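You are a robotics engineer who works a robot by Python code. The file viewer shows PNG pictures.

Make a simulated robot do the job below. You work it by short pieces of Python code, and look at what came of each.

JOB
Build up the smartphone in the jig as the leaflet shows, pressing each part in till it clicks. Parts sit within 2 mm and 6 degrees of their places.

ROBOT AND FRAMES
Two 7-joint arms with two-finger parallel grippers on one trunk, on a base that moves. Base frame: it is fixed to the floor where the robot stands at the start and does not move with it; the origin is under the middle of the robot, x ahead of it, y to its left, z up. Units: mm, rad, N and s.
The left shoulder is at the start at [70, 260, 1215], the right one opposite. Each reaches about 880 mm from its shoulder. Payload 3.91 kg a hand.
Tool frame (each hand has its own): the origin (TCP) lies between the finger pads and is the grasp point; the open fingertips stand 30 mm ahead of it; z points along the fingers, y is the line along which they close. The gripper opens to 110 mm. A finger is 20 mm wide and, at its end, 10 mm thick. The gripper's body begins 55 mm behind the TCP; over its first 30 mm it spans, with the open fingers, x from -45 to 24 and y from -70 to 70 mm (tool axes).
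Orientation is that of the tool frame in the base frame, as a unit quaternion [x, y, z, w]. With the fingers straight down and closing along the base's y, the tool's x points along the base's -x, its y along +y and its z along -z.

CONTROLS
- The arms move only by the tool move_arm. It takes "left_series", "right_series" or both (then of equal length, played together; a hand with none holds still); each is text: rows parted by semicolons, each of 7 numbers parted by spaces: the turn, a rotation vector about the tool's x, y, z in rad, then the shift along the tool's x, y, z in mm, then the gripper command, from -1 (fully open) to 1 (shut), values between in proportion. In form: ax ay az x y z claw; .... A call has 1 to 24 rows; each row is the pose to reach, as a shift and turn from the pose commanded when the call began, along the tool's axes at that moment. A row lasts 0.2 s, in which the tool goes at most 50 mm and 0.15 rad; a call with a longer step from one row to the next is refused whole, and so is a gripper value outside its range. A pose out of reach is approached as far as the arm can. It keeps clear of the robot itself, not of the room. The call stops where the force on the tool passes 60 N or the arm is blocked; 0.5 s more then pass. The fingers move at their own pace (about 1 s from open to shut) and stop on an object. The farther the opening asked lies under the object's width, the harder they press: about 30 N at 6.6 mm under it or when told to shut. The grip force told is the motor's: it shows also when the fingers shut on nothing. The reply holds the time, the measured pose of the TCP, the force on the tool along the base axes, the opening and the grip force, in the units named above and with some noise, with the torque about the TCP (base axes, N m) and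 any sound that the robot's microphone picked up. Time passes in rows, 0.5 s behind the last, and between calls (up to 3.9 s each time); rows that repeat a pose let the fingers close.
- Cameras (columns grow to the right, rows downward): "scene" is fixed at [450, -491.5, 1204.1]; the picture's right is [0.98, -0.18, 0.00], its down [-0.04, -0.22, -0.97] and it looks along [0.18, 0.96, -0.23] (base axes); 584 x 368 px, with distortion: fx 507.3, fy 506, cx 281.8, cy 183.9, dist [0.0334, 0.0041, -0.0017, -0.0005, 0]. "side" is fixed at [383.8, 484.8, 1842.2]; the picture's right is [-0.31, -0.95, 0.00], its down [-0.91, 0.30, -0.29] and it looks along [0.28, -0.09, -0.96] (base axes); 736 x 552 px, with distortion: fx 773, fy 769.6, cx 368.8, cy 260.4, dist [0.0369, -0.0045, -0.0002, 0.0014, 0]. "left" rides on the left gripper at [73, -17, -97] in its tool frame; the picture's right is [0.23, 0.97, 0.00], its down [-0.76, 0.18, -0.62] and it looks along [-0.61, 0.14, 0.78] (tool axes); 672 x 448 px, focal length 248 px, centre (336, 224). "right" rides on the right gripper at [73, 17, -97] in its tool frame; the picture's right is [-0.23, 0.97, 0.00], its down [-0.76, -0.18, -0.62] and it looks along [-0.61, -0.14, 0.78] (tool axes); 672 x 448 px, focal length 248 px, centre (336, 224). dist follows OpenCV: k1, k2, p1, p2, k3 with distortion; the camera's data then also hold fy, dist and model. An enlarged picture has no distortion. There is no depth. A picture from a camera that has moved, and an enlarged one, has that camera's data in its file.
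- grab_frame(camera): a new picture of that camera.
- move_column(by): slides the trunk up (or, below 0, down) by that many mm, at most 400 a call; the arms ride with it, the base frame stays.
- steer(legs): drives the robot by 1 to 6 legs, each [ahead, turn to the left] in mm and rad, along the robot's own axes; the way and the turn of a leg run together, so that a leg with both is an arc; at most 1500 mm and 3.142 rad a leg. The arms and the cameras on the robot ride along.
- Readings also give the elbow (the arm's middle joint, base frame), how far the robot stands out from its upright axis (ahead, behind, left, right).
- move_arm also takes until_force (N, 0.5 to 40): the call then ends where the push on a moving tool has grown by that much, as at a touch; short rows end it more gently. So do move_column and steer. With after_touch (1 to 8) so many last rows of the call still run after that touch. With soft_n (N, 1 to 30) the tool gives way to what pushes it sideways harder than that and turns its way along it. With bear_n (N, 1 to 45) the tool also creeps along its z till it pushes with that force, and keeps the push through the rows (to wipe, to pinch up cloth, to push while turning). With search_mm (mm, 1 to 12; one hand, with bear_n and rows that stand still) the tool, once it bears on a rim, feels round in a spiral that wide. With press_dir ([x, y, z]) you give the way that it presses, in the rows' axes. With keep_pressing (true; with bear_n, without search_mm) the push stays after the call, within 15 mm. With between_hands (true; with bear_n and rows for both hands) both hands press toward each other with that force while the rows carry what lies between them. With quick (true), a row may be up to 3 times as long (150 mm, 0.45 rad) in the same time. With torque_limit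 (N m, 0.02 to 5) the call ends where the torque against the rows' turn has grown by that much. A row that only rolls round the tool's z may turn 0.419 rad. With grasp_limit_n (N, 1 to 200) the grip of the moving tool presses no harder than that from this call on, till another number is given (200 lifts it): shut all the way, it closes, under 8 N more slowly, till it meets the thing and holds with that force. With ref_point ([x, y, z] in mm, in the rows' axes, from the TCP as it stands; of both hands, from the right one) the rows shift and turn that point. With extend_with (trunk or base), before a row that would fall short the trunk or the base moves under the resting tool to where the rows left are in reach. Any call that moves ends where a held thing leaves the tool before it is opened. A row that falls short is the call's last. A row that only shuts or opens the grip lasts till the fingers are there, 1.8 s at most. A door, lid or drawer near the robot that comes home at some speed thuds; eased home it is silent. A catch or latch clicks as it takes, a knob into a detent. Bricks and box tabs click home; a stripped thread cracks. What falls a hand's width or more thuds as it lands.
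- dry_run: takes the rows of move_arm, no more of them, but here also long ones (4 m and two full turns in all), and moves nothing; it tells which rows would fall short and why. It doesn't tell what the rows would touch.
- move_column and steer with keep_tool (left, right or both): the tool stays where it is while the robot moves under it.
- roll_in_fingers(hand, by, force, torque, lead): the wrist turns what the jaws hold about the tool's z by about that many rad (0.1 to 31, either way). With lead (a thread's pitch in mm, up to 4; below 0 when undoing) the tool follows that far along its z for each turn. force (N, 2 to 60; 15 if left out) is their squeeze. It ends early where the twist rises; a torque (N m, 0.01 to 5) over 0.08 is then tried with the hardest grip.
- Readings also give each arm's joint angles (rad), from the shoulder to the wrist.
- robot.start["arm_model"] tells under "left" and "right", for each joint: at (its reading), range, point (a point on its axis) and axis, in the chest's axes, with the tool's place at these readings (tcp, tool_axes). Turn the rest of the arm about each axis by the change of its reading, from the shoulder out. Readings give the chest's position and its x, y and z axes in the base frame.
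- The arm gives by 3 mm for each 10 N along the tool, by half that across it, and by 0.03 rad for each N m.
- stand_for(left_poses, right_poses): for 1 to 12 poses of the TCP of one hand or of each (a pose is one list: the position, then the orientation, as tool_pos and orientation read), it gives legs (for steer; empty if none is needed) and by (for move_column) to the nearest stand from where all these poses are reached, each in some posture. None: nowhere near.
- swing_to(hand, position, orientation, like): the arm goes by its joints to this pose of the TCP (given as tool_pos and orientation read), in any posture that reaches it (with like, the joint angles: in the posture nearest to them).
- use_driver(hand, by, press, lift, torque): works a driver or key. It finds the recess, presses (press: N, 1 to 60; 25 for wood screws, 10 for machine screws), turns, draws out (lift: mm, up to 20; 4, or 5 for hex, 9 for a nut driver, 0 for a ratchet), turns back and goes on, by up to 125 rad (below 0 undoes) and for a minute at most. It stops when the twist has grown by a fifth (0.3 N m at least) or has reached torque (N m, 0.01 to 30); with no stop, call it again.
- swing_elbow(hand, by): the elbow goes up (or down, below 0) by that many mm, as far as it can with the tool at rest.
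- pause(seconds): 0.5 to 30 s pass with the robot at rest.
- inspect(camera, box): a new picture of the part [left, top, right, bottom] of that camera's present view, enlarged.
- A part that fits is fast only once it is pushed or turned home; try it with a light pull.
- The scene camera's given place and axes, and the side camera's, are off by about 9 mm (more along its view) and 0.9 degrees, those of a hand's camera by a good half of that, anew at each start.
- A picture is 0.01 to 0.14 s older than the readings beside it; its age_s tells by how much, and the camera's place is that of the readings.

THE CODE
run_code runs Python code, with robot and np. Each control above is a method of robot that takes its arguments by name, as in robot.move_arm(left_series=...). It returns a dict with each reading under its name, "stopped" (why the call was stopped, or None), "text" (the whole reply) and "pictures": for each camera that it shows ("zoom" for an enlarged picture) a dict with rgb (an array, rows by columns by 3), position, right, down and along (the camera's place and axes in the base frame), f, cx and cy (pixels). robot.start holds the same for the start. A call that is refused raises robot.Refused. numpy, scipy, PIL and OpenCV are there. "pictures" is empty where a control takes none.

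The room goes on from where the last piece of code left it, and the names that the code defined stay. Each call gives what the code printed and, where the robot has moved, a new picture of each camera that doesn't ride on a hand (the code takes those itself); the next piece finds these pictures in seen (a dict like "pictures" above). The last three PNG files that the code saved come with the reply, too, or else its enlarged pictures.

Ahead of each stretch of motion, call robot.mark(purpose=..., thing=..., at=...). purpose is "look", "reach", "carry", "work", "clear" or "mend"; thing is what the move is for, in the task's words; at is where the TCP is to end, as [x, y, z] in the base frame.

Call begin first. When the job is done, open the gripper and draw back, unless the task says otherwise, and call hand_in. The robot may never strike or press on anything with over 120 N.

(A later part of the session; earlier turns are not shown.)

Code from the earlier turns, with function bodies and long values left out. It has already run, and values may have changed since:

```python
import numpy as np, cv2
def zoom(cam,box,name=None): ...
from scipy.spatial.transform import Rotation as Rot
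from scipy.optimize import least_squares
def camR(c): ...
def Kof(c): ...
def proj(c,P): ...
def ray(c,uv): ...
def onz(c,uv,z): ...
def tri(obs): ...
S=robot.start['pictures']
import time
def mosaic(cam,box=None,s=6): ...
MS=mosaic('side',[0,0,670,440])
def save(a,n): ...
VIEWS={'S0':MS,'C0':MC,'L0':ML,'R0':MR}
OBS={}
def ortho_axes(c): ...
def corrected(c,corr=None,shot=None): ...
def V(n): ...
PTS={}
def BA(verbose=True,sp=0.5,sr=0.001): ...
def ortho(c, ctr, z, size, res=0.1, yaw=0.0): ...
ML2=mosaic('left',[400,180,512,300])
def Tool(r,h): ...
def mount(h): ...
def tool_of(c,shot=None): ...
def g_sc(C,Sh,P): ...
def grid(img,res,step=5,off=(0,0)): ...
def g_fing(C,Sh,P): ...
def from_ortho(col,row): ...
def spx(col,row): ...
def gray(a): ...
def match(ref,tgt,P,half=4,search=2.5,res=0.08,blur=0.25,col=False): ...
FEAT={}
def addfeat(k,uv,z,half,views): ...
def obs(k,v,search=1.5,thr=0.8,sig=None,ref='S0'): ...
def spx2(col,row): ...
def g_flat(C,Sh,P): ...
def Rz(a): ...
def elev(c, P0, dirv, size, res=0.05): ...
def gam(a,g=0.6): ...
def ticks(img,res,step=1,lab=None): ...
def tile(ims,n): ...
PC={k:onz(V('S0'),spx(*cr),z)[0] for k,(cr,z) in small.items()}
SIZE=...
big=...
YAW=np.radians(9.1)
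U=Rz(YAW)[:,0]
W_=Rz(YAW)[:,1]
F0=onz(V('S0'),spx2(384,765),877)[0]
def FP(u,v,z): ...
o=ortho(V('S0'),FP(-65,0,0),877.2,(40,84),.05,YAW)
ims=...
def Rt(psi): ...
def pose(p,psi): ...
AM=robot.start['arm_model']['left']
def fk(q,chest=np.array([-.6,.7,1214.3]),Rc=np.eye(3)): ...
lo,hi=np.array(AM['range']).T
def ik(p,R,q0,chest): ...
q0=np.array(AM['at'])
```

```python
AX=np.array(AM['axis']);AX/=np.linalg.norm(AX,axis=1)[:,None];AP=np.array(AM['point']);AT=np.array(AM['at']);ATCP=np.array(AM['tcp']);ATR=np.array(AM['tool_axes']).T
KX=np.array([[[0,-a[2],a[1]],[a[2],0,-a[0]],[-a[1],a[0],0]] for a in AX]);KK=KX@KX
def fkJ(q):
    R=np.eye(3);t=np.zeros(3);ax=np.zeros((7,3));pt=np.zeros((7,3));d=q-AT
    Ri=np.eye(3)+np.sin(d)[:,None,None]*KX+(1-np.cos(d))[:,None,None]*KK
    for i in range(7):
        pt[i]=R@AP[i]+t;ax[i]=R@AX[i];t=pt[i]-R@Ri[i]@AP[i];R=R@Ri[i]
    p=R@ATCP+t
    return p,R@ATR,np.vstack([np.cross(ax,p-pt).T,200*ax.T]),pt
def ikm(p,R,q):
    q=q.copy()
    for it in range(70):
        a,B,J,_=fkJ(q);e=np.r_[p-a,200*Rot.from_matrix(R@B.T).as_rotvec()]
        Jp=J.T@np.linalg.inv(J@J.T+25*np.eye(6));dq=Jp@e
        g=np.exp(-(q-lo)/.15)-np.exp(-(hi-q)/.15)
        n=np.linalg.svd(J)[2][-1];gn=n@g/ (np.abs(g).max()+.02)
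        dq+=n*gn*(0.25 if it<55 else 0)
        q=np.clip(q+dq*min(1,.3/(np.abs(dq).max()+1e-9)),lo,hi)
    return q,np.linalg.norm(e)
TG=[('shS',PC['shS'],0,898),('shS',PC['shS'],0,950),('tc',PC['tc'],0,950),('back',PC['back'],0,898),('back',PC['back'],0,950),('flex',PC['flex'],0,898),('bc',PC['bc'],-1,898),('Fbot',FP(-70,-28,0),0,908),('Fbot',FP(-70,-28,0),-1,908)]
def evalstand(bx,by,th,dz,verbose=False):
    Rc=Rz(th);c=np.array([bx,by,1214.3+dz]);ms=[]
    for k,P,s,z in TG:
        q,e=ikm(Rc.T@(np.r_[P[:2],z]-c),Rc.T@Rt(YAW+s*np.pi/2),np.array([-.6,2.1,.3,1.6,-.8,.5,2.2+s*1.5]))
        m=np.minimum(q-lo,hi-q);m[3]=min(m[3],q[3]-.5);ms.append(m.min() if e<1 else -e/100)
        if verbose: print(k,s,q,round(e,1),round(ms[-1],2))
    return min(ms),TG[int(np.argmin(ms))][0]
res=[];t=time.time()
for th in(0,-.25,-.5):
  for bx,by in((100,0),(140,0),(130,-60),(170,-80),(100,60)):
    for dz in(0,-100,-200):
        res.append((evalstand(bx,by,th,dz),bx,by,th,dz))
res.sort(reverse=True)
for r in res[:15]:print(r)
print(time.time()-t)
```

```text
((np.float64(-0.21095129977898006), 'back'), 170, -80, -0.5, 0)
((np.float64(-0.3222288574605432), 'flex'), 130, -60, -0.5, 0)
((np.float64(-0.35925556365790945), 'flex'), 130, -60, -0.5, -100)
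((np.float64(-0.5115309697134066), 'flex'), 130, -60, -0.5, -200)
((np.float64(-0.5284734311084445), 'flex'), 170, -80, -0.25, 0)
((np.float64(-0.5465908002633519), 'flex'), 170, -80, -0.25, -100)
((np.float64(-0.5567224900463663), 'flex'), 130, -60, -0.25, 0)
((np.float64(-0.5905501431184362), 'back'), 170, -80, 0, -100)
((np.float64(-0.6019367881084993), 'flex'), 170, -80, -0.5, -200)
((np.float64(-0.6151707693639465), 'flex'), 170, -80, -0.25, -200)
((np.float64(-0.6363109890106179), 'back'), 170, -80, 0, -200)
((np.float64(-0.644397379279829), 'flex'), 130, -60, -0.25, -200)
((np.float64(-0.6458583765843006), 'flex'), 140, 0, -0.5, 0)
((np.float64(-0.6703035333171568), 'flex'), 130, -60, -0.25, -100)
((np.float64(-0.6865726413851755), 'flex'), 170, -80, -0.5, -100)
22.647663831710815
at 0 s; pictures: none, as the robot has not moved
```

```python
rng=np.random.default_rng(0)
for (bx,by,th,dz) in((140,0,0,0),(140,0,0,-120)):
  print('stand',bx,by,th,dz)
  for k,P,s,z in [TG[i] for i in(0,3,5,6,7)]+[('Ftop',FP(60,0,0),0,908)]:
    sols=[]
    for i in range(25):
        q,e=ikm(Rz(th).T@(np.r_[P[:2],z]-[bx,by,1214.3+dz]),Rz(th).T@Rt(YAW+s*np.pi/2),rng.uniform(lo,hi))
        if e<1 and not any(np.abs(q-a).max()<.5 for a in sols): sols.append(q)
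    for q in sols: print('  ',k,s,q,round(np.minimum(q-lo,hi-q).min(),2),fkJ(q)[3][3].round())
```

```text
stand 140 0 0 0
   shS 0 [ 1.66  0.29  2.09  0.92  1.17  0.4  -2.68] 0.3 [425. 394.  17.]
   shS 0 [ 1.69  0.8  -2.2   0.92 -1.17  0.39  1.9 ] 0.29 [351. 514.  17.]
   back 0 [ 1.65  0.23 -1.94  1.36 -1.24  0.15  2.87] 0.14 [444. 319.  20.]
   flex 0 [ 1.87  0.34 -2.26  2.06 -0.93 -0.   -2.93] 0.07 [424. 363.  90.]
   bc -1 [ 1.88  1.2  -2.21  2.2  -1.23 -0.11  1.1 ] 0.24 [227. 604.  32.]
   bc -1 [-0.89  2.2   0.25  2.21 -0.76 -0.07  1.13] 0.26 [267. 561. 121.]
   bc -1 [ 1.87 -0.05  2.18  2.21  0.92 -0.08  1.27] 0.31 [438. 264.  94.]
   Ftop 0 [ 1.8   0.73 -2.12  1.78 -1.15  0.09  2.74] 0.26 [364. 494.  52.]
   Ftop 0 [ 1.88 -0.32  2.27  1.8   0.93  0.16 -2.84] 0.08 [425. 164.  93.]
stand 140 0 0 -120
   shS 0 [ 1.93  0.28  2.11  1.02  1.19  0.62 -2.74] 0.26 [410. 389. 109.]
   shS 0 [-1.01  2.46  0.32  1.12 -0.91  0.74  2.15] 0.1 [340. 490. 135.]
   shS 0 [ 1.98  0.77 -2.37  0.96 -1.32  0.53  1.87] 0.14 [342. 507.  95.]
   back 0 [ 1.92  0.23 -2.    1.44 -1.27  0.39  2.92] 0.08 [426. 318. 117.]
   flex 0 [ 2.16  0.38 -2.19  2.14 -0.97  0.27 -2.88] 0.12 [380. 376. 186.]
   bc -1 [ 2.4   1.17 -2.37  2.29 -1.37  0.21  1.18] 0.1 [200. 600. 109.]
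   bc -1 [ 2.25 -0.09  2.15  2.29  0.77  0.22  1.21] 0.22 [376. 253. 225.]
   bc -1 [-0.49  2.18  0.29  2.29 -1.01  0.22  1.18] 0.22 [202. 565. 184.]
   bc -1 [-0.79  1.96  0.85  2.29 -1.41  0.21  1.18] 0.06 [201. 602. 100.]
   Ftop 0 [-0.96  2.47  0.82  1.85 -1.12  0.36  2.8 ] 0.1 [336. 479. 160.]
   Ftop 0 [ 2.16 -0.33  2.27  1.86  0.96  0.4  -2.88] 0.08 [386. 161. 186.]
   Ftop 0 [ 2.13  0.71 -2.22  1.84 -1.21  0.33  2.78] 0.22 [337. 487. 145.]
at 0 s; pictures: none, as the robot has not moved
```

```python
def evalstand(bx,by,th,dz,verbose=False):
    Rc=Rz(th);c=np.array([bx,by,1214.3+dz]);ms=[]
    for k,P,s,z in TG:
        q,e=ikm(Rc.T@(np.r_[P[:2],z]-c),Rc.T@Rt(YAW+s*np.pi/2),np.array([1.8,.6,-2.1,1.6,-1.1,.2,2.4+s*1.5]))
        m=np.minimum(q-lo,hi-q);m[3]=min(m[3],q[3]-.5);ms.append(m.min() if e<1 else -e/100)
        if verbose: print(k,s,q,round(e,1),round(ms[-1],2))
    return round(float(min(ms)),3),TG[int(np.argmin(ms))][0]
res=[];t=time.time()
for th in(0.15,0,-.2,-.4):
  for bx,by in((100,0),(140,0),(130,-50),(160,-80),(100,-40)):
    for dz in(50,0,-80):
        res.append((evalstand(bx,by,th,dz),bx,by,th,dz))
res.sort(reverse=True)
for r in res[:15]:print(r)
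evalstand(*res[0][1:],verbose=True);print();evalstand(140,0,0,0,True)
```

```text
((-0.127, 'flex'), 100, 0, 0, 50)
((-0.143, 'flex'), 140, 0, 0.15, 50)
((-0.156, 'flex'), 130, -50, 0, 50)
((-0.209, 'flex'), 160, -80, 0, 50)
((-0.25, 'flex'), 100, -40, -0.2, 50)
((-0.261, 'flex'), 100, 0, 0, 0)
((-0.278, 'flex'), 140, 0, 0.15, 0)
((-0.302, 'flex'), 130, -50, 0, 0)
((-0.365, 'flex'), 160, -80, 0, 0)
((-0.391, 'flex'), 100, 0, 0, -80)
((-0.394, 'flex'), 100, -40, -0.4, 50)
((-0.395, 'flex'), 140, 0, 0, 50)
((-0.4, 'flex'), 130, -50, -0.2, 50)
((-0.405, 'flex'), 100, -40, -0.2, 0)
((-0.41, 'flex'), 160, -80, -0.2, 50)
shS 0 [ 1.48  0.54 -2.42  0.41 -1.02  0.76  1.86] 0.0 -0.09
shS 0 [ 1.6   0.58 -2.36  0.49 -1.17  0.68  1.77] 0.0 -0.01
tc 0 [ 1.69  0.43 -2.19  0.98 -1.14  0.4   2.33] 0.0 0.33
back 0 [ 1.56  0.12 -2.02  1.03 -1.17  0.22  2.69] 0.0 0.3
back 0 [ 1.67  0.14 -2.04  1.13 -1.19  0.28  2.74] 0.0 0.26
flex 0 [ 1.44  0.45 -1.73  1.79 -1.38 -0.16  3.  ] 12.7 -0.13
bc -1 [ 1.67  1.11 -2.12  1.99 -1.13 -0.14  0.99] 0.0 0.34
Fbot 0 [ 1.6   0.75 -1.99  2.07 -1.21 -0.17  3.  ] 2.3 -0.02
Fbot -1 [ 1.7   0.71 -2.15  2.08 -1.09 -0.15  1.46] 0.0 0.38

shS 0 [ 1.69  0.8  -2.2   0.92 -1.17  0.39  1.9 ] 0.0 0.29
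shS 0 [ 1.83  0.8  -2.27  0.96 -1.24  0.44  1.9 ] 0.0 0.23
tc 0 [ 1.85  0.55 -2.2   1.31 -1.16  0.35  2.49] 0.0 0.31
back 0 [ 1.65  0.23 -1.94  1.36 -1.24  0.15  2.87] 0.0 0.14
back 0 [ 1.77  0.24 -1.96  1.41 -1.26  0.24  2.9 ] 0.0 0.1
flex 0 [ 1.52  0.48 -1.69  2.03 -1.46 -0.1   3.  ] 55.8 -0.56
bc -1 [ 1.88  1.2  -2.21  2.2  -1.23 -0.11  1.1 ] 0.0 0.24
Fbot 0 [ 1.84  0.75 -2.16  2.3  -1.13 -0.11  3.  ] 38.8 -0.39
Fbot -1 [ 1.85  0.74 -2.18  2.3  -1.12 -0.11  1.63] 0.0 0.21
at 0 s; pictures: none, as the robot has not moved
```

```python
c=corrected(dict(S['side'],cam='side'))
for z in(150,250,350): 
    P=onz(c,[(545,505),(590,477),(640,465),(700,468),(735,480)],z);print(z,np.hypot(P[:,0],P[:,1]))
print('table edge u',onz(c,[(300,492),(560,348),(730,268)],851)@U)
p,R=tool_of(ML2);cc=corrected(ML2)
for uv in((160,85),(193,89),(215,91),(235,100),(250,115),(290,175),(325,248),(360,272),(397,283),(480,420)):
    d=ray(cc,uv)[0];o=R.T@(cc['position']-p);d=R.T@d;print(uv,o+d*(9.8-o[0])/d[0])
TG=[(k,PC[k],s,z) for k,s,z in(('shS',-2,898),('shS',-2,950),('mb',-1,898),('tc',-2,950),('back',-2,898),('flex',-2,898),('bc',-1,898),('lens',-2,898))]+[('Fbot',FP(-70,-28,0),s,908) for s in(-1,-2)]+[('Ftop',FP(60,0,0),s,908) for s in(-1,-2)]
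print(evalstand(135,0,0,0,True))
```

```text
150 [301.71 287.08 282.72 294.46 304.39]
250 [318.27 297.98 283.55 279.95 280.5 ]
350 [335.31 310.79 288.19 270.7  261.95]
table edge u [501.34 510.85 502.59]
(160, 85) [ 9.8  54.78 29.34]
(193, 89) [ 9.8  58.64 29.96]
(215, 91) [ 9.8  61.29 30.53]
(235, 100) [ 9.8  63.17 29.46]
(250, 115) [ 9.8  63.94 26.88]
(290, 175) [ 9.8  64.41 16.38]
(325, 248) [ 9.8  63.38  4.59]
(360, 272) [ 9.8  65.66  1.77]
(397, 283) [ 9.8  69.02  1.15]
(480, 420) [  9.8   68.55 -16.27]
shS -2 [ 1.68  0.78 -2.21  0.88 -1.17  0.41 -1.26] 0.0 0.29
shS -2 [ 1.82  0.78 -2.28  0.92 -1.24  0.46 -1.26] 0.0 0.23
mb -1 [ 1.73  0.7  -2.18  1.2  -1.14  0.29  0.69] 0.0 0.33
tc -2 [ 1.85  0.53 -2.22  1.28 -1.15  0.37 -0.66] 0.0 0.32
back -2 [ 1.74  0.19 -2.14  1.38 -1.07  0.27 -0.2 ] 0.0 0.4
flex -2 [ 1.8   0.39 -2.14  2.04 -1.05 -0.01  0.18] 0.0 0.42
bc -1 [ 1.88  1.19 -2.21  2.18 -1.22 -0.1   1.09] 0.0 0.24
lens -2 [ 1.91  1.32 -2.2   1.88 -1.26 -0.01 -0.88] 0.0 0.2
Fbot -1 [ 1.85  0.74 -2.18  2.28 -1.12 -0.1   1.61] 0.0 0.23
Fbot -2 [ 1.85  0.74 -2.18  2.28 -1.12 -0.1   0.04] 0.0 0.23
Ftop -1 [ 1.82  0.71 -2.17  1.76 -1.11  0.11  1.17] 0.0 0.35
Ftop -2 [ 1.82  0.71 -2.17  1.76 -1.11  0.11 -0.4 ] 0.0 0.35
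(0.203, 'lens')
at 0 s; pictures: none, as the robot has not moved
```

```python
ch=np.array([135,0,1214.3]);qs=np.array(robot.start['left_joint angles'])
for tgt in([640,450,1060],[690,455,1010]):
    qt,e=ikm(np.array(tgt)-ch,Rt(YAW-np.pi/2),np.array([1.8,.8,-2.1,1.6,-1.1,.2,1.]));print(qt,e)
    for s in np.linspace(0,1,9):
        p,R,J,pt=fkJ(qs+(qt-qs)*s);print('  ',(p+ch).round(),R[:,2],'elbow',(pt[3]+ch).round(),'u',round((p+ch)@U))
```

```text
[ 2.27  0.87 -2.36  1.71 -1.3   0.4   0.88] 3.05120836505151e-13
   [ 532.  492. 1178.] [ 0. -0. -1.] elbow [ 285.  531. 1468.] u 603
   [ 487.  559. 1151.] [ 0.1  -0.13 -0.99] elbow [ 212.  579. 1420.] u 569
   [ 463.  579. 1093.] [ 0.16 -0.29 -0.94] elbow [ 176.  614. 1347.] u 549
   [ 471.  558. 1029.] [ 0.17 -0.44 -0.88] elbow [ 183.  634. 1273.] u 554
   [503. 509. 983.] [ 0.12 -0.54 -0.83] elbow [ 227.  639. 1219.] u 578
   [543. 455. 963.] [ 0.03 -0.56 -0.83] elbow [ 292.  629. 1201.] u 608
   [581. 419. 968.] [-0.05 -0.48 -0.88] elbow [ 358.  607. 1224.] u 640
   [614. 415. 998.] [-0.06 -0.28 -0.96] elbow [ 405.  575. 1283.] u 672
   [ 640.  450. 1060.] [ 0.  0. -1.] elbow [ 417.  535. 1366.] u 703
[ 2.07  0.8  -2.3   1.48 -1.24  0.37  0.78] 2.7299047627744854e-13
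   [ 532.  492. 1178.] [ 0. -0. -1.] elbow [ 285.  531. 1468.] u 603
   [ 493.  564. 1147.] [ 0.1  -0.14 -0.99] elbow [ 218.  581. 1416.] u 576
   [ 472.  591. 1084.] [ 0.17 -0.29 -0.94] elbow [ 185.  617. 1343.] u 560
   [ 482.  575. 1011.] [ 0.18 -0.44 -0.88] elbow [ 194.  636. 1267.] u 566
   [515. 529. 954.] [ 0.13 -0.54 -0.83] elbow [ 239.  638. 1209.] u 592
   [558. 474. 923.] [ 0.04 -0.56 -0.83] elbow [ 306.  625. 1185.] u 626
   [603. 434. 920.] [-0.04 -0.48 -0.88] elbow [ 378.  598. 1200.] u 664
   [647. 426. 946.] [-0.06 -0.29 -0.96] elbow [ 435.  560. 1252.] u 706
   [ 690.  455. 1010.] [ 0.  0. -1.] elbow [ 462.  514. 1330.] u 753
at 0 s; pictures: none, as the robot has not moved
```

```python
LOG=[]
def show(r,keys=('time_s','left_tool_pos','left_orientation','left_wrist_force','left_moment','left_finger_gap','left_grasp_force','left_joint angles')):
    LOG.append({k:v for k,v in r.items() if k!='pictures'});print(r['text'])
tgt=np.array([500,455,1110.])
qt,e=ikm(tgt-[0,0,1214.3],Rt(YAW-np.pi/2),np.array([1.8,.8,-2.1,1.6,-1.1,.2,1.]));print(qt,e)
robot.mark(purpose='reach',thing='main board',at=[732,455,900])
ps=pose(tgt,YAW-np.pi/2)
r=robot.swing_to(hand='left',position=ps[:3],orientation=ps[3:],like=[float(x) for x in qt]);show(r)
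```

```text
[ 2.4   0.84 -2.41  1.68 -1.35  0.5   0.83] 2.1749285892610808e-13
time_s: 5.7
left_tool_pos: [500.6, 455.5, 1109.3]
left_orientation: [0.648, 0.761, 0.0, 0.0]
left_wrist_force: [0.5, 0.4, 0.0]
left_moment: [-0.01, 0.03, -0.02]
left_finger_gap: 109.9
left_grasp_force: 0.1
left_joint angles: [2.393, 0.841, -2.396, 1.684, -1.363, 0.489, 0.834]
left_elbow: [269.2, 527.9, 1394.3]
right_tool_pos: [457.2, 20.1, 1180.5]
right_orientation: [-0.001, 1.0, -0.001, 0.0]
right_wrist_force: [-0.6, -0.3, -0.4]
right_moment: [-0.02, 0.0, -0.02]
right_finger_gap: 110.3
right_grasp_force: 0.1
right_joint angles: [2.353, -0.056, -1.899, 1.614, -1.148, 0.763, -3.009]
right_elbow: [343.5, -210.2, 1472.8]
trunk travel left (down, up): [-725.0, 215.0]
robot x, y, heading: [-0.4, 0.4, -0.001]
stands out: [572.0, 284.0, 612.0, 323.0]
chest position: [0.2, -0.5, 1215.7]
chest axes: [[1.0, 0.0, -0.0004], [0.0, 1.0, 0.0], [0.0004, 0.0, 1.0]]
at 6 s; pictures: scene, side
```

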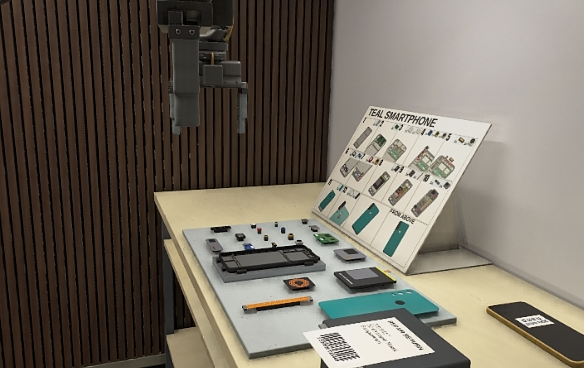

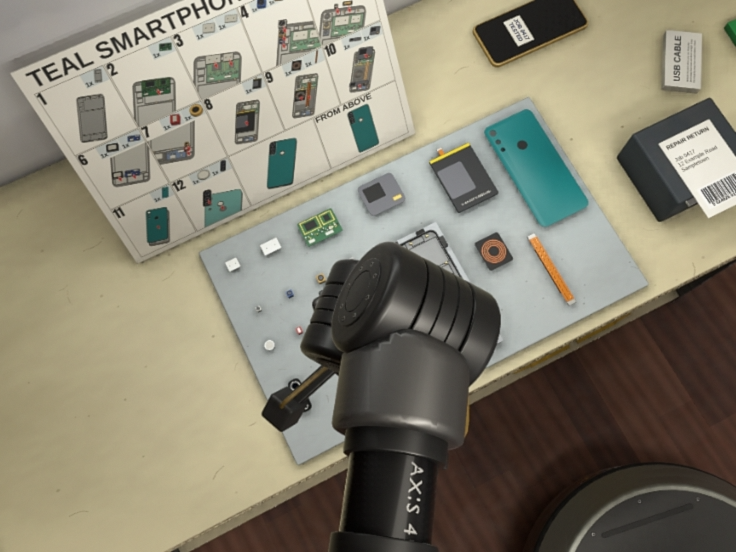

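```python
L1=mosaic('left',[150,60,560,290]);VIEWS['L1']=L1
print(tool_of(L1)[0],r['left_tool_pos'])
save(cv2.resize(L1['rgb'],None,fx=.6,fy=.6,interpolation=cv2.INTER_AREA),'a1.png')
r=robot.steer(legs=[[135,0]]);show(r)
L2=mosaic('left',[100,60,560,290]);VIEWS['L2']=L2
print(tool_of(L2)[0],r['left_tool_pos'])
save(cv2.resize(L2['rgb'],None,fx=.6,fy=.6,interpolation=cv2.INTER_AREA),'a2.png')
```

```text
[ 501.31  453.19 1109.33] [500.6, 455.5, 1109.3]
time_s: 7.5
left_tool_pos: [638.3, 456.2, 1108.7]
left_orientation: [0.648, 0.762, -0.001, -0.001]
left_wrist_force: [0.2, 0.0, 0.4]
left_moment: [-0.01, 0.02, 0.02]
left_finger_gap: 109.9
left_grasp_force: 0.1
left_joint angles: [2.393, 0.843, -2.396, 1.684, -1.363, 0.487, 0.833]
left_elbow: [407.6, 526.6, 1398.4]
right_tool_pos: [594.8, 18.7, 1179.0]
right_orientation: [-0.002, 1.0, -0.001, -0.001]
right_wrist_force: [-0.6, -0.3, 0.4]
right_moment: [-0.03, 0.0, -0.01]
right_finger_gap: 110.3
right_grasp_force: 0.1
right_joint angles: [2.353, -0.056, -1.899, 1.613, -1.148, 0.763, -3.009]
right_elbow: [483.1, -208.4, 1476.0]
trunk travel left (down, up): [-726.0, 214.0]
robot x, y, heading: [134.4, 0.2, 0.002]
stands out: [573.0, 284.0, 613.0, 323.0]
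chest position: [138.8, 0.2, 1215.5]
chest axes: [[1.0, 0.0017, -0.0021], [-0.0017, 1.0, -0.0004], [0.0021, 0.0004, 1.0]]
[ 637.82  456.18 1108.64] [638.3, 456.2, 1108.7]
at 7 s; pictures: scene, side, a1.png, a2.png
```

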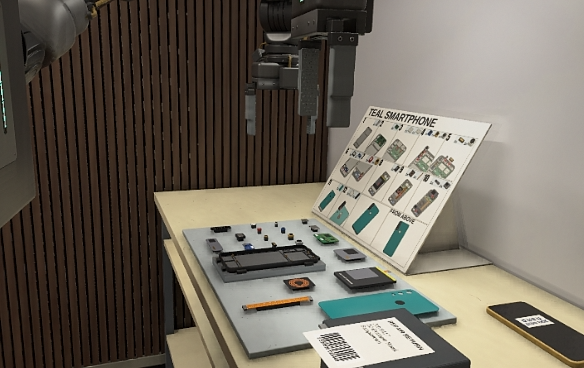

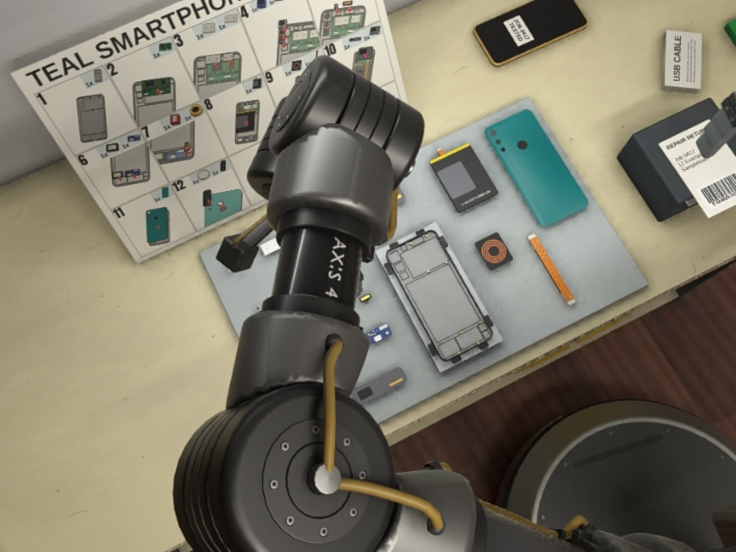

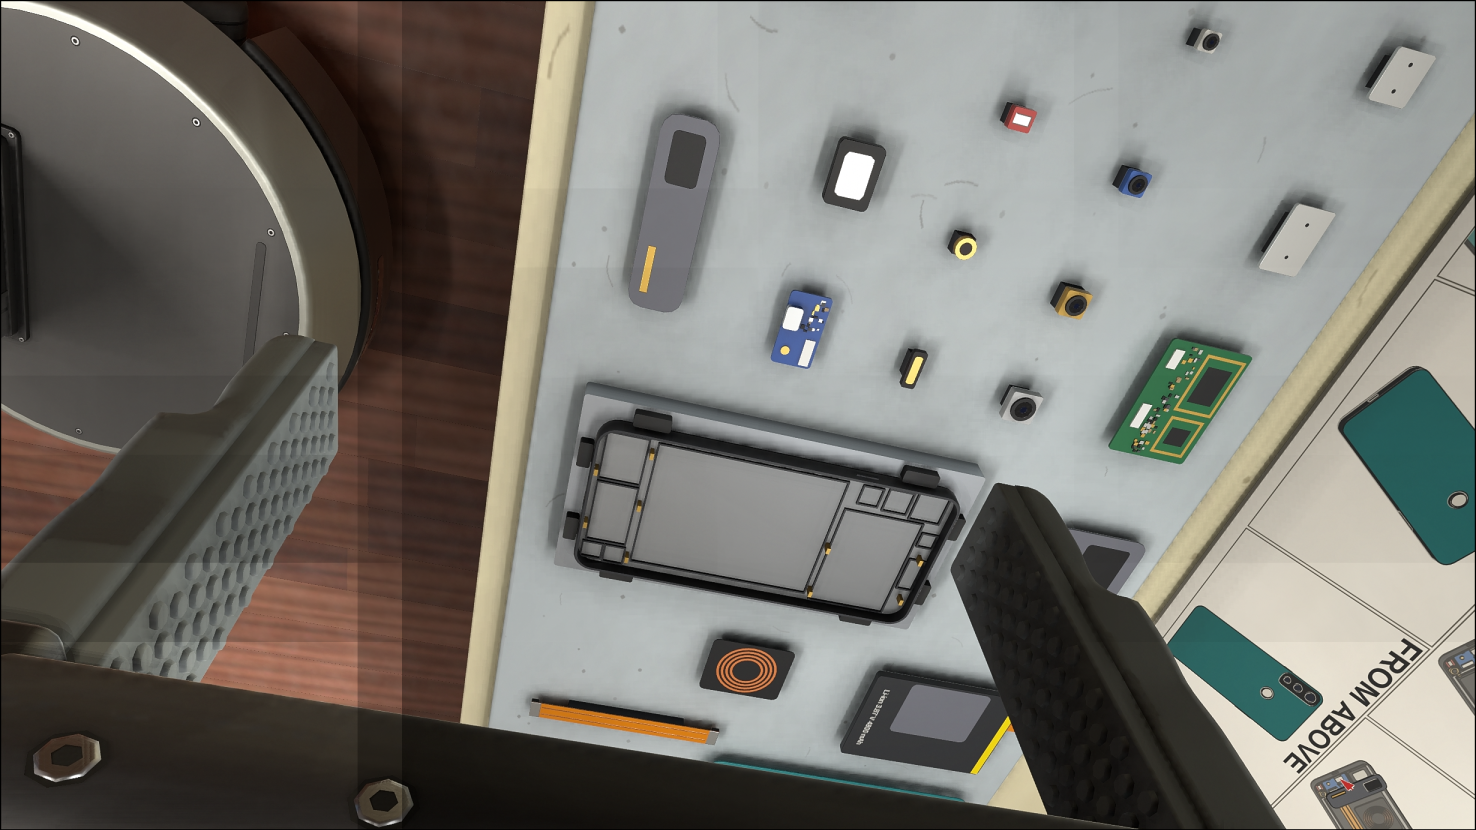

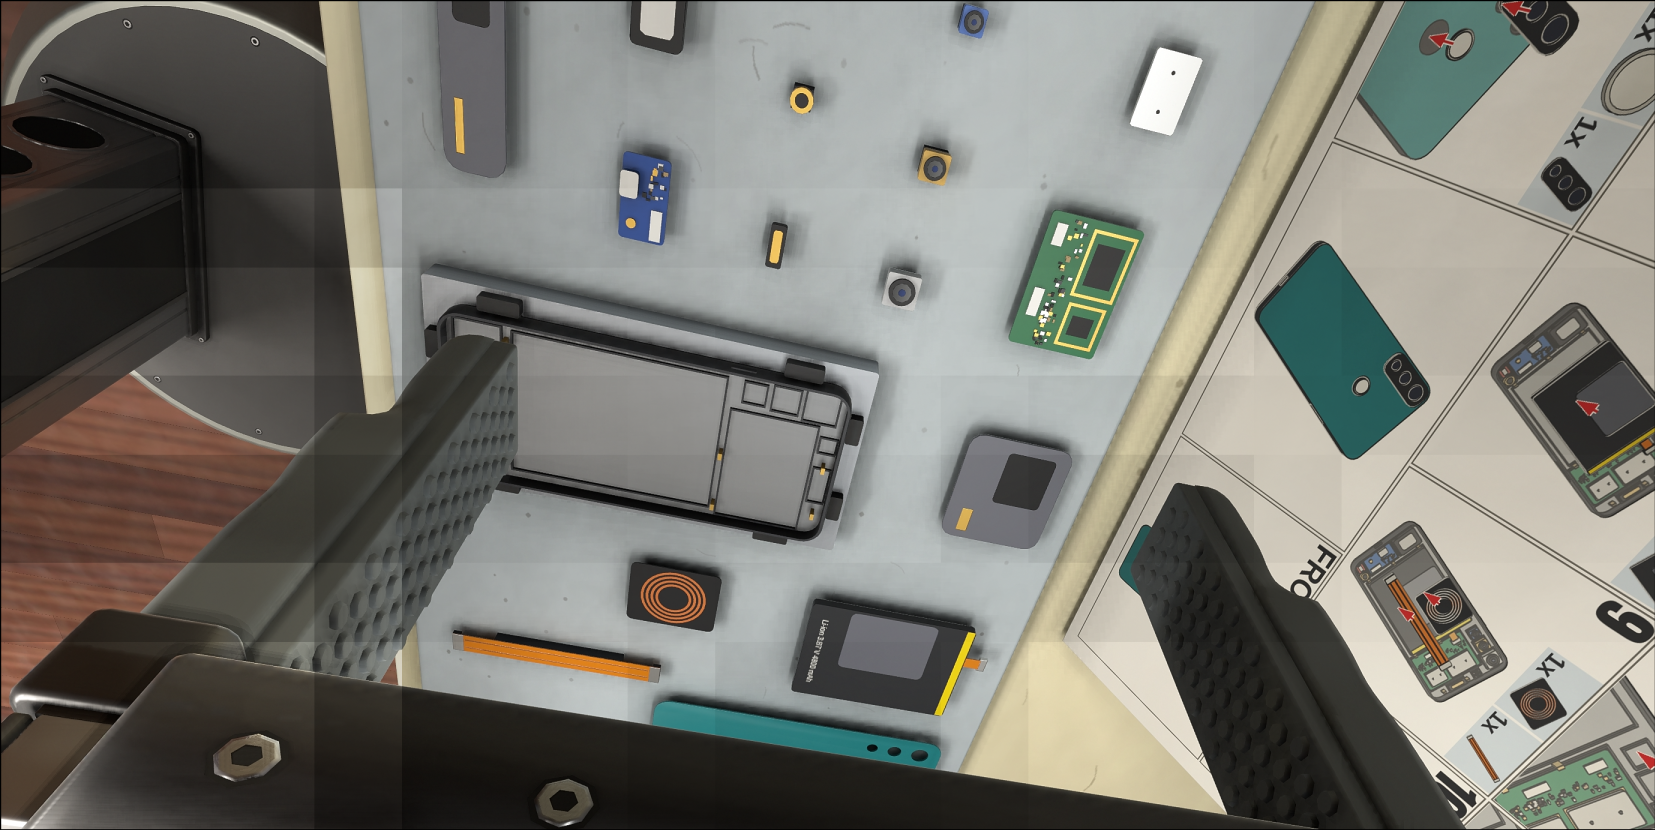

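```python
def inview(c,P,m=40):
    q=(np.asarray(P)-c['position'])@camR(c).T
    uv=proj(c,P)[0];return q[2]>0 and m<uv[0]<c['rgb'].shape[1]-m and m<uv[1]<c['rgb'].shape[0]-m
FEAT['batp']['half']=24
for k,cr in(('r8',(585,1318)),('r9',(131,1212)),('r10',(640,530)),('r11',(225,275)),('r12',(535,193))): addfeat(k,spx2(*cr),876.8,3,[])
for v in('L1','L2'):
    print(v)
    for k in FEAT:
        if inview(V(v),PTS[k]):
            P=onz(V('S0'),OBS[k]['S0'][0],PTS[k][2])[0];d,s=match(V('S0'),V(v),P,FEAT[k]['half'],4)
            print('  ',k,d,round(s,2))
```

```text
L1
   m1 [0.   0.11 0.  ] 0.99
   m2 [-0.07  0.17  0.  ] 1.0
   m3 [0.06 0.15 0.  ] 0.99
   m4 [-0.07  0.31  0.  ] 0.98
   m6 [-0.64  0.02  0.  ] 0.98
   m12 [-0.48 -0.66  0.  ] 0.99
   m14 [ 1.86 -2.84  0.  ] 0.54
   m15 [ 0.29 -0.55  0.  ] 0.88
   motor [-0.5  -0.73  0.  ] 0.99
   ear [-0.65  0.3   0.  ] 1.0
   spk [-0.2  -0.76  0.  ] 1.0
   coil [-0.31  0.18  0.  ] 0.99
   shB [-1.21 -0.84  0.  ] 0.93
   shS [-1.27 -1.15  0.  ] 0.99
   bcg [ 0.64 -3.96  0.  ] 1.0
   tcg [ 1.48 -3.91  0.  ] 0.45
   mb1 [-1.2  -0.56  0.  ] 0.91
   mb2 [-1.23 -0.39  0.  ] 0.99
   sub1 [-0.33  0.2   0.  ] 1.0
   sub2 [-0.21 -0.46  0.  ] 1.0
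   tcb [-1.25 -0.13  0.  ] 0.52
   bcb [ 0.18 -0.75  0.  ] 1.0
   batp [-0.73  0.21  0.  ] 0.87
   red [-0.45 -0.99  0.  ] 1.0
   r1 [-0.45 -0.06  0.  ] 0.95
   r2 [-0.51 -0.02  0.  ] 0.94
   r3 [-0.57 -0.02  0.  ] 0.96
   r4 [ 0.08 -0.15  0.  ] 0.92
   r5 [-0.38 -0.05  0.  ] 0.96
   r6 [ 0.08 -0.12  0.  ] 0.9
   r7 [-0.58 -0.02  0.  ] 0.96
   r8 [0.19 0.11 0.  ] 0.9
   r9 None 0
   r10 [1.44 0.48 0.  ] 0.48
   r11 [-0.55 -0.1   0.  ] 0.92
   r12 [-0.58  0.05  0.  ] 0.94
L2
   m1 [0.11 1.13 0.  ] 1.0
   m2 [-0.01  1.15  0.  ] 0.99
   m3 [0.04 1.18 0.  ] 0.99
   m4 [-0.14  1.26  0.  ] 0.97
   m5 [-3.81 -3.14  0.  ] 0.43
   m6 [-0.32  0.93  0.  ] 0.98
   m12 [0.17 0.57 0.  ] 0.99
   m14 [-0.59  0.97  0.  ] 0.88
   m15 [0.56 0.73 0.  ] 0.99
   motor [0.15 0.52 0.  ] 0.99
   ear [-0.4   3.21  0.  ] 0.99
   coil [-0.11  1.09  0.  ] 0.99
   backfp None 0
   shB [-0.19  0.43  0.  ] 0.99
   bcg [ 0.48 -2.86  0.  ] 1.0
   tcg [-0.4   0.89  0.  ] 1.0
   mb1 [-0.29  0.56  0.  ] 1.0
   mb2 [-0.32  0.65  0.  ] 1.0
   sub1 [ 0.17 -0.28  0.  ] 1.0
   sub2 [0.2 0.7 0. ] 0.99
   tcb [-0.42  0.82  0.  ] 1.0
   batp [-0.44  1.04  0.  ] 0.87
   r1 [0.17 0.97 0.  ] 0.9
   r2 [-0.01  1.01  0.  ] 0.87
   r3 [-0.1   0.93  0.  ] 0.93
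   r4 [-3.56  2.64  0.  ] 0.5
   r5 [0.09 0.96 0.  ] 0.89
   r6 None 0
   r7 [0.01 0.91 0.  ] 0.87
   r8 [-2.46  3.08  0.  ] 0.54
   r9 [0.59 0.67 0.  ] 0.62
   r10 [-0.91  0.27  0.  ] 0.45
   r11 [0.01 0.88 0.  ] 0.82
   r12 [-0.02  0.98  0.  ] 0.82
at 7 s; pictures: none, as the robot has not moved
```

```python
for k in('r9','r10','ear','bcg','sub1','tcg','fp','batp'): FEAT.pop(k,None);OBS.pop(k,None);PTS.pop(k,None)
for k,z,half,vs in(('ear',871.4,8,['L0']),):
    addfeat(k,proj(V('S0'),PC[k])[0],z,half,vs)
addfeat('baty',proj(V('S0'),PC['bat']-33*U+15*W_)[0],872.8,6,['C0'])
for v,skip in(('L1',('m14','m15','tcb','mb1')),('L2',('m5','backfp','r4','r6','r8'))):
    for k in FEAT:
        if inview(V(v),PTS[k]) and k not in skip: obs(k,v,2.5)
E=BA()
for (k,v),e in E.items():
    if np.linalg.norm(e)>1.5: print(k,v,e)
for k in PTS: print(k,PTS[k])
```

```text
side [-0.21 -0.56 -0.29] [ 2.53 -2.09  3.87]
scene [ 0.14  0.69 -1.17] [ 4.61  2.18 -2.25]
left [ 0.13 -0.44  0.07] [ 0.99  0.98 -6.1 ]
right [ 0.35 -0.23  0.23] [4.   0.37 5.9 ]
S0 40 rms 0.43 worst flexF 3.4 
L0 30 rms 0.24 worst flexN 1.2 [-0.63 -0.18 -0.39  0.08 -0.6  -0.09]
R0 21 rms 0.50 worst flexN 2.7 [ 0.49  0.44 -0.02  0.19  0.41 -0.88]
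C0 22 rms 0.59 worst flexF 2.8 
L1 27 rms 0.11 worst bcb 0.3 [ 0.51 -0.16 -0.66 -0.28  0.64  0.78]
L2 24 rms 0.14 worst m15 0.4 [-0.41  0.05  0.47 -0.05 -0.4   0.21]
sd of first pt [0.42 0.38 0.58]
flexF S0 [-0.9  -3.33]
flexN R0 [ 2.29 -1.49]
flexN C0 [1.66 0.86]
flexF C0 [-2.79  0.49]
motor [612.99 467.77 870.36]
spk [561.97 474.8  871.61]
coil [629.61 238.92 868.22]
backfp [761.37 148.23 868.61]
shB [726.6  516.19 868.52]
shS [717.37 570.45 868.81]
lens [524.93 534.41 869.18]
flexN [534.93 168.27 867.76]
flexF [633.91 184.02 868.  ]
lf1 [831.16 465.13 911.7 ]
lf2 [ 910.67  715.43 1114.24]
m1 [554.06 255.01 860.42]
m2 [580.22 211.   860.43]
m3 [552.2  198.76 860.43]
m4 [594.04 155.4  860.43]
m5 [563.12  73.41 860.43]
m6 [699.28 314.88 860.43]
m8 [608.82 581.19 860.42]
m12 [593.71 468.8  860.43]
m13 [739.7  588.51 860.42]
m14 [775.3  315.66 860.42]
m15 [479.22 403.68 860.41]
mb1 [739.28 457.93 868.39]
mb2 [743.07 434.14 868.57]
sub2 [568.82 406.17 869.49]
tcb [757.73 362.66 868.45]
bcb [504.39 456.51 868.46]
red [606.16 512.04 871.15]
r1 [628.72 356.47 875.77]
r2 [640.63 357.52 875.8 ]
r3 [662.29 358.84 875.81]
r4 [536.21 327.96 875.62]
r5 [625.54 351.91 875.81]
r6 [541.43 295.37 875.67]
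r7 [665.31 346.31 875.82]
r8 [532.27 293.36 875.58]
r11 [653.57 358.2  875.82]
r12 [669.71 321.66 875.81]
ear [621.28 418.64 869.99]
baty [705.11 250.94 871.94]
at 7 s; pictures: none, as the robot has not moved
```

```python
ZM=860.42;ZR=ZM+7;ZF=875.33;ZRIB=876.3;ZW=881.5
F0=onz(V('S0'),spx2(384,765),ZRIB)[0]
def uvof(P): d=np.asarray(P)[:2]-F0[:2];return np.array([d@U[:2],d@W_[:2]])
def profile(c,P,axis,half,length,res=.03,yaw=None):
    # mean colour profile across an edge; axis 0: along u, 1: along v ; returns offsets, colours
    yaw=YAW if yaw is None else yaw
    o=ortho(c,P,P[2],(2*half,length) if axis==0 else (length,2*half),res,yaw).astype(float)
    p=np.median(o,1-axis) if False else o.mean(1-axis);n=len(p);return -(np.arange(n)-(n-1)/2)*res,p
def darkline(c,P,axis,length):
    t,p=profile(c,P,axis,1.0,length);g=p.mean(1);th=(g.min()+np.percentile(g,90))/2
    i=g.argmin();a=i;b=i
    while a>0 and g[a]<th:a-=1
    while b<len(g)-1 and g[b]<th:b+=1
    ta=np.interp(th,[g[a+1],g[a]],[t[a+1],t[a]]);tb=np.interp(th,[g[b-1],g[b]],[t[b-1],t[b]])
    return (ta+tb)/2,ta-tb
PK0={'mb':(69.5,32.4,18.1,-34.6),'camG':(76,61.7,34,19.7),'camY':(59.6,48.3,32.5,21.2),'camB':(45.7,36.3,31.5,22.2),'camF':(78.5,71.1,13.6,6.3),'ear':(78.5,71.1,-1.3,-18.6),'bat':(29.3,-55.7,31.6,-31.5),'spk':(-59.7,-78,32.7,9.3),'sub':(-59.7,-78,7.7,-23.6),'motor':(-59.3,-68.5,-25.1,-34.5),'red':(-69.5,-79.1,-25.1,-33.5)}
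for k,(u1,u0,v1,v0) in PK0.items():
    for v in('S0','L1'):
        c=V(v);um,vm=(u1+u0)/2,(v1+v0)/2;lu,lv=min(8,(u1-u0)*.5),min(8,(v1-v0)*.5);out=[]
        for P,ax,L,b in((FP(u1,vm,875.83),0,lv,u1),(FP(u0,vm,875.83),0,lv,u0),(FP(um,v1,875.83),1,lu,v1),(FP(um,v0,875.83),1,lu,v0)):
            d,w=darkline(c,P,ax,L);out.append((b+d,w))
        o=np.array(out);print(k,v,o[:,0],'w',o[:,1],'ctr',o[:2,0].mean().round(2),o[2:,0].mean().round(2),'size',(o[0,0]-o[1,0]).round(2),(o[2,0]-o[3,0]).round(2))
for v in('S0','L1','L2'):
    print([round(darkline(V(v),FP(u,31.6,875.83),1,10)[0],2) for u in(-45,-20,0,20)],[round(darkline(V(v),FP(u,-31.5,875.83),1,10)[0],2) for u in(-45,-20,0,20)])
```

```text
mb S0 [ 69.74  32.46  18.05 -34.69] w [1.17 1.03 0.99 1.12] ctr 51.1 -8.32 size 37.29 52.74
mb L1 [ 69.8   32.03  18.27 -34.78] w [1.36 0.71 0.81 1.58] ctr 50.91 -8.25 size 37.76 53.06
camG S0 [76.14 61.79 34.24 19.63] w [1.06 0.99 1.48 1.  ] ctr 68.97 26.93 size 14.36 14.61
camG L1 [76.25 61.55 34.3  19.86] w [1.42 0.67 1.34 0.83] ctr 68.9 27.08 size 14.7 14.44
camY S0 [59.72 48.35 32.5  21.14] w [1.03 1.   1.01 0.99] ctr 54.04 26.82 size 11.38 11.35
camY L1 [59.51 48.13 32.2  21.36] w [0.74 0.66 0.83 0.81] ctr 53.82 26.78 size 11.39 10.83
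camB S0 [45.77 36.4  31.5  22.13] w [1.   1.02 1.02 0.97] ctr 41.08 26.81 size 9.37 9.37
camB L1 [45.54 36.18 31.81 22.35] w [0.65 0.64 0.72 0.81] ctr 40.86 27.08 size 9.36 9.46
camF S0 [78.81 70.94 13.58  6.2 ] w [1.33 0.53 1.01 0.99] ctr 74.88 9.89 size 7.87 7.37
camF L1 [78.77 70.96 13.77  6.37] w [1.41 0.56 0.83 0.93] ctr 74.87 10.07 size 7.81 7.41
ear S0 [ 78.81  70.96  -1.11 -18.7 ] w [1.34 0.52 1.57 1.  ] ctr 74.89 -9.91 size 7.84 17.59
ear L1 [ 78.79  70.99  -1.13 -18.55] w [1.37 0.55 0.76 0.99] ctr 74.89 -9.84 size 7.8 17.43
bat S0 [ 29.4  -55.74  31.62 -31.61] w [1.08 1.1  1.   1.02] ctr -13.17 0.0 size 85.14 63.22
bat L1 [ 29.42 -55.7   31.79 -31.49] w [1.21 0.97 0.69 1.07] ctr -13.14 0.15 size 85.12 63.28
spk S0 [-59.76 -78.23  32.59   9.17] w [1.03 1.25 0.96 1.05] ctr -69.0 20.88 size 18.47 23.42
spk L1 [-59.75 -78.11  33.63   9.4 ] w [0.9  0.9  0.09 0.92] ctr -68.93 21.51 size 18.37 24.23
sub S0 [-59.77 -78.21   7.63 -23.7 ] w [1.02 1.28 1.01 1.07] ctr -68.99 -8.03 size 18.44 31.32
sub L1 [-59.73 -78.08   7.88 -23.46] w [0.9  0.85 0.68 0.93] ctr -68.91 -7.79 size 18.34 31.34
motor S0 [-59.02 -68.81 -25.24 -34.67] w [1.39 1.32 0.99 1.09] ctr -63.92 -29.96 size 9.79 9.44
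motor L1 [-58.99 -68.81 -25.08 -34.7 ] w [1.33 1.33 0.7  1.56] ctr -63.9 -29.89 size 9.82 9.62
red S0 [-69.31 -79.33 -25.25 -33.67] w [1.58 1.48 1.   1.09] ctr -74.32 -29.46 size 10.02 8.42
red L1 [-69.32 -79.12 -25.08 -33.7 ] w [1.58 0.97 0.7  1.56] ctr -74.22 -29.39 size 9.81 8.62
[np.float64(0.02), np.float64(0.02), np.float64(0.02), np.float64(-0.05)] [np.float64(-0.13), np.float64(-0.11), np.float64(-0.1), np.float64(-0.11)]
[np.float64(0.19), np.float64(0.19), np.float64(0.19), np.float64(0.2)] [np.float64(0.01), np.float64(0.01), np.float64(0.0), np.float64(0.0)]
[np.float64(0.16), np.float64(0.15), np.float64(0.15), np.float64(0.14)] [np.float64(-0.22), np.float64(-0.22), np.float64(-0.23), np.float64(-0.23)]
at 7 s; pictures: none, as the robot has not moved
```

```python
POCK={'mb':(51.08,-8.3),'camG':(68.97,26.82),'camY':(54.04,26.82),'camB':(41.08,26.81),'camF':(74.85,9.89),'ear':(74.85,-9.98),'bat':(-13.17,0.0),'spk':(-68.95,20.9),'sub':(-68.95,-8.03),'motor':(-63.92,-29.95),'red':(-74.4,-29.45)}
SIZE.update(mb=(35.9,51.3),tc=(46.8,53.3),bat=(83.7,61.8),coil=(43.8,35.9),flex=(106,11),bc=(21.3,69.6),lens=(43.6,16.8),back=(163,74.8))
HT={'camG':4.6,'camY':4.2,'camB':3.8,'camF':3.0,'ear':3.0,'motor':3.0,'red':4.0,'fp':1.4,'shB':1.4,'shS':1.4,'spk':4.0,'sub':0.9,'mb':0.9,'tc':0.8,'bat':4.4,'coil':0.6,'flex':0.4,'bc':0.8,'lens':1.6,'back':0.8}
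def edge(c,P,axis,length,half=.8,yaw=None):
    t,p=profile(c,P,axis,half+.3,length,yaw=yaw);p=cv2.GaussianBlur(p,(1,0),sigmaX=0.1,sigmaY=2)
    g=np.linalg.norm(np.gradient(p,axis=0),axis=1);g[np.abs(t)>half]=0;i=g.argmax()
    m=(g>g[i]*.6)&(np.abs(t-t[i])<.3);return (t[m]*g[m]).sum()/g[m].sum(),g[i]
PUV={}
old=corrected(MS,np.r_[np.radians([-0.17,-0.52,-0.28]),1.96,-1.43,3.95])
for k in SIZE:
    P=onz(V('S0'),proj(old,PC[k])[0],ZR+HT[k])[0];a,b=np.array(SIZE[k])/2
    if k=='camG':P=P+U*.9
    if k=='camY':P=P+U*1.
    if k=='camB':P=P+U*.5
    c=V('S0');lu,lv=(min(8,a),min(8,b)) if k not in('motor','fp') else (1,1)
    e=[edge(c,P+U*a,0,lv),edge(c,P-U*a,0,lv),edge(c,P+W_*b,1,lu),edge(c,P-W_*b,1,lu)];d=np.array(e)[:,0]
    PUV[k]=uvof(P)+[d[:2].mean(),d[2:].mean()]
    print(k,PUV[k],d,'size',np.array(SIZE[k])+[d[0]-d[1],d[2]-d[3]],np.array(e)[:,1])
```

```text
camG [88.9  79.56] [-0.01  0.06 -0.12  0.01] size [12.92 12.87] [7.17 8.63 9.34 3.71]
camY [ 88.44 124.37] [-0.68  0.07 -0.   -0.  ] size [ 9.24 10.  ] [7.11 5.15 6.35 3.32]
camB [ 88.78 168.79] [ 0.08  0.15 -0.7   0.12] size [7.92 7.18] [4.78 4.25 4.68 5.71]
camF [ 88.04 213.96] [-0.15 -0.52 -0.6   0.71] size [6.38 4.69] [11.16 12.62  9.88 12.36]
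ear [38.59 84.73] [-0.77  0.44  0.3   0.14] size [ 4.8  16.16] [11.23  3.74 13.18 14.69]
motor [ 39.02 134.47] [0.09 0.2  0.07 0.25] size [7.89 7.82] [12.61 18.1  20.37 12.03]
red [ 37.98 179.19] [-0.74 -0.54  0.04  0.07] size [7.8  6.97] [15.71  7.25  4.79  5.65]
fp [ 38.96 220.96] [ 0.03 -0.08  0.16  0.33] size [12.71 12.44] [16.7  18.09 23.31 18.32]
shB [158.5  164.19] [0.01 0.15 0.02 0.18] size [15.87 23.83] [15.91 16.29 23.57 15.44]
shS [158.49 218.97] [0.09 0.21 0.18 0.28] size [13.88 15.9 ] [15.54 15.77 22.11 16.74]
spk [-11.04 149.36] [ 0.29 -0.33 -0.08 -0.1 ] size [17.62 22.03] [ 9.36  5.39  4.53 13.67]
sub [-10.43  89.59] [0.18 0.7  0.09 0.23] size [16.48 29.86] [2.95 7.22 5.51 6.97]
mb [153.61  94.54] [0.06 0.06 0.03 0.03] size [35.9 51.3] [4.6  4.78 4.65 5.93]
tc [158.82  -0.19] [ 0.28  0.34 -0.17 -0.03] size [46.74 53.16] [5.14 5.73 6.28 6.46]
bat [ 128.06 -109.68] [ 0.15 -0.35 -0.39 -0.2 ] size [84.2  61.61] [14.4   3.52  4.94 10.96]
coil [ 19.19 -94.49] [0.18 0.04 0.19 0.  ] size [43.94 36.09] [ 9.63  5.41  3.02 13.81]
flex [ -35.59 -149.38] [ 0.05  0.21 -0.09 -0.12] size [105.84  11.03] [18.08 19.95 13.47  5.89]
bc [-70.51 119.36] [0.04 0.27 0.09 0.12] size [21.07 69.57] [4.4  4.49 6.01 5.83]
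lens [-35.65 213.99] [0.28 0.24 0.25 0.18] size [43.64 16.87] [ 9.76  7.94  4.9  14.01]
back [  99.13 -204.32] [0.44 0.21 0.12 0.23] size [163.23  74.69] [4.37 5.67 4.12 6.8 ]
at 7 s; pictures: none, as the robot has not moved
```

```python
PUV.update(camY=np.array([88.78,124.37]),camB=np.array([88.78,169.2]),camF=np.array([88.2,213.95]),ear=np.array([38.9,84.73]),red=np.array([38.7,179.19]),spk=np.array([-10.75,149.36]),sub=np.array([-10.7,89.59]),bat=np.array([128.3,-109.68]))
cS=V('S0')
def cands(z,ctr,size,res=.15,q=0.0005,md=5,n=600,sg=1.2):
    o=ortho(cS,ctr,z,size,res,YAW);g=cv2.GaussianBlur(gray(o),(0,0),sg)
    pts=cv2.goodFeaturesToTrack(g,n,q,md/res,blockSize=11)[:,0]
    h,w=g.shape;return [np.r_[(np.asarray(ctr)-(p[1]-(h-1)/2)*res*U-(p[0]-(w-1)/2)*res*W_)[:2],z] for p in pts]
MAP=[]
def nearpart(P,m=7):
    a=uvof(P)
    if abs(a[0])<100 and abs(a[1])<54: return True
    return any((np.abs(a-PUV[k])<np.array(SIZE[k])/2+m).all() for k in PUV)
VV={v:V(v) for v in('L0','L1','L2','R0')}
def verify(P,half,tol=.2,thr=.85,need=1):
    ok=0
    for v,c in VV.items():
        if inview(c,P):
            d,s=match(cS,c,P,half,1.2,res=.1)
            if d is not None and s>thr and np.linalg.norm(d)<tol: ok+=1
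    return ok>=need
for P in cands(ZM,FP(50,0,0),(285,490),q=0.00002,n=2500,md=4):
    if nearpart(P): continue
    o=cv2.GaussianBlur(gray(ortho(cS,P,ZM,(5,5),.1)),(0,0),2.5)
    if np.median(o)-o[15:35,15:35].min()>7 and verify(P,2.6): MAP.append(dict(P=P,half=2.6,own='mat',ref='S0'))
print(len(MAP))
for k in('mb','tc','bat','coil','bc','lens','back','sub','spk','shB','shS','flex'):
    z=ZR+HT[k]+(0.1 if k in('mb','sub') else 0);n=0
    for P in cands(z,FP(*PUV[k],0),np.maximum(np.array(SIZE[k])-2,5),q=.01,n=14,md=6):
        if verify(P,2.2): MAP.append(dict(P=P,half=2.2,own=k,ref='S0'));n+=1
    print(k,n)
for k in('motor','red'): MAP.append(dict(P=PTS[k].copy(),half=2.6,own=k,ref='S0'))
n=0
for P in cands(875.75,FP(0,0,0),(160,70),q=.02,n=80,md=3):
    if verify(P,2.2,.2,.8): MAP.append(dict(P=P,half=2.2,own='frame',ref='S0'));n+=1
print('frame',n)
for z in(877.0,877.5,878.):
  n=0
  for P in cands(z,FP(0,0,0),(182,94),q=.02,n=150,md=3):
    a=uvof(P)
    if (abs(a[0])>84 or abs(a[1])>40) and verify(P,2.0,.15,.85,2): 
        n+=1
        if z==877.5: MAP.append(dict(P=P,half=2.,own='jig',ref='S0'))
  print('jig',z,n)
o=ortho(cS,FP(50,0,0),868,(300,500),.3,YAW).copy()
for m in MAP:
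    a=uvof(m['P']);cv2.circle(o,(int(o.shape[1]/2-a[1]/.3),int(o.shape[0]/2-(a[0]-50)/.3)),6,(255,0,0),1)
save(o,'a1.png')
```

```text
57
mb 14
tc 10
bat 9
coil 13
bc 7
lens 8
back 0
sub 1
spk 4
shB 2
shS 2
flex 1
frame 36
jig 877.0 0
jig 877.5 4
jig 878.0 0
at 7 s; pictures: a1.png
```

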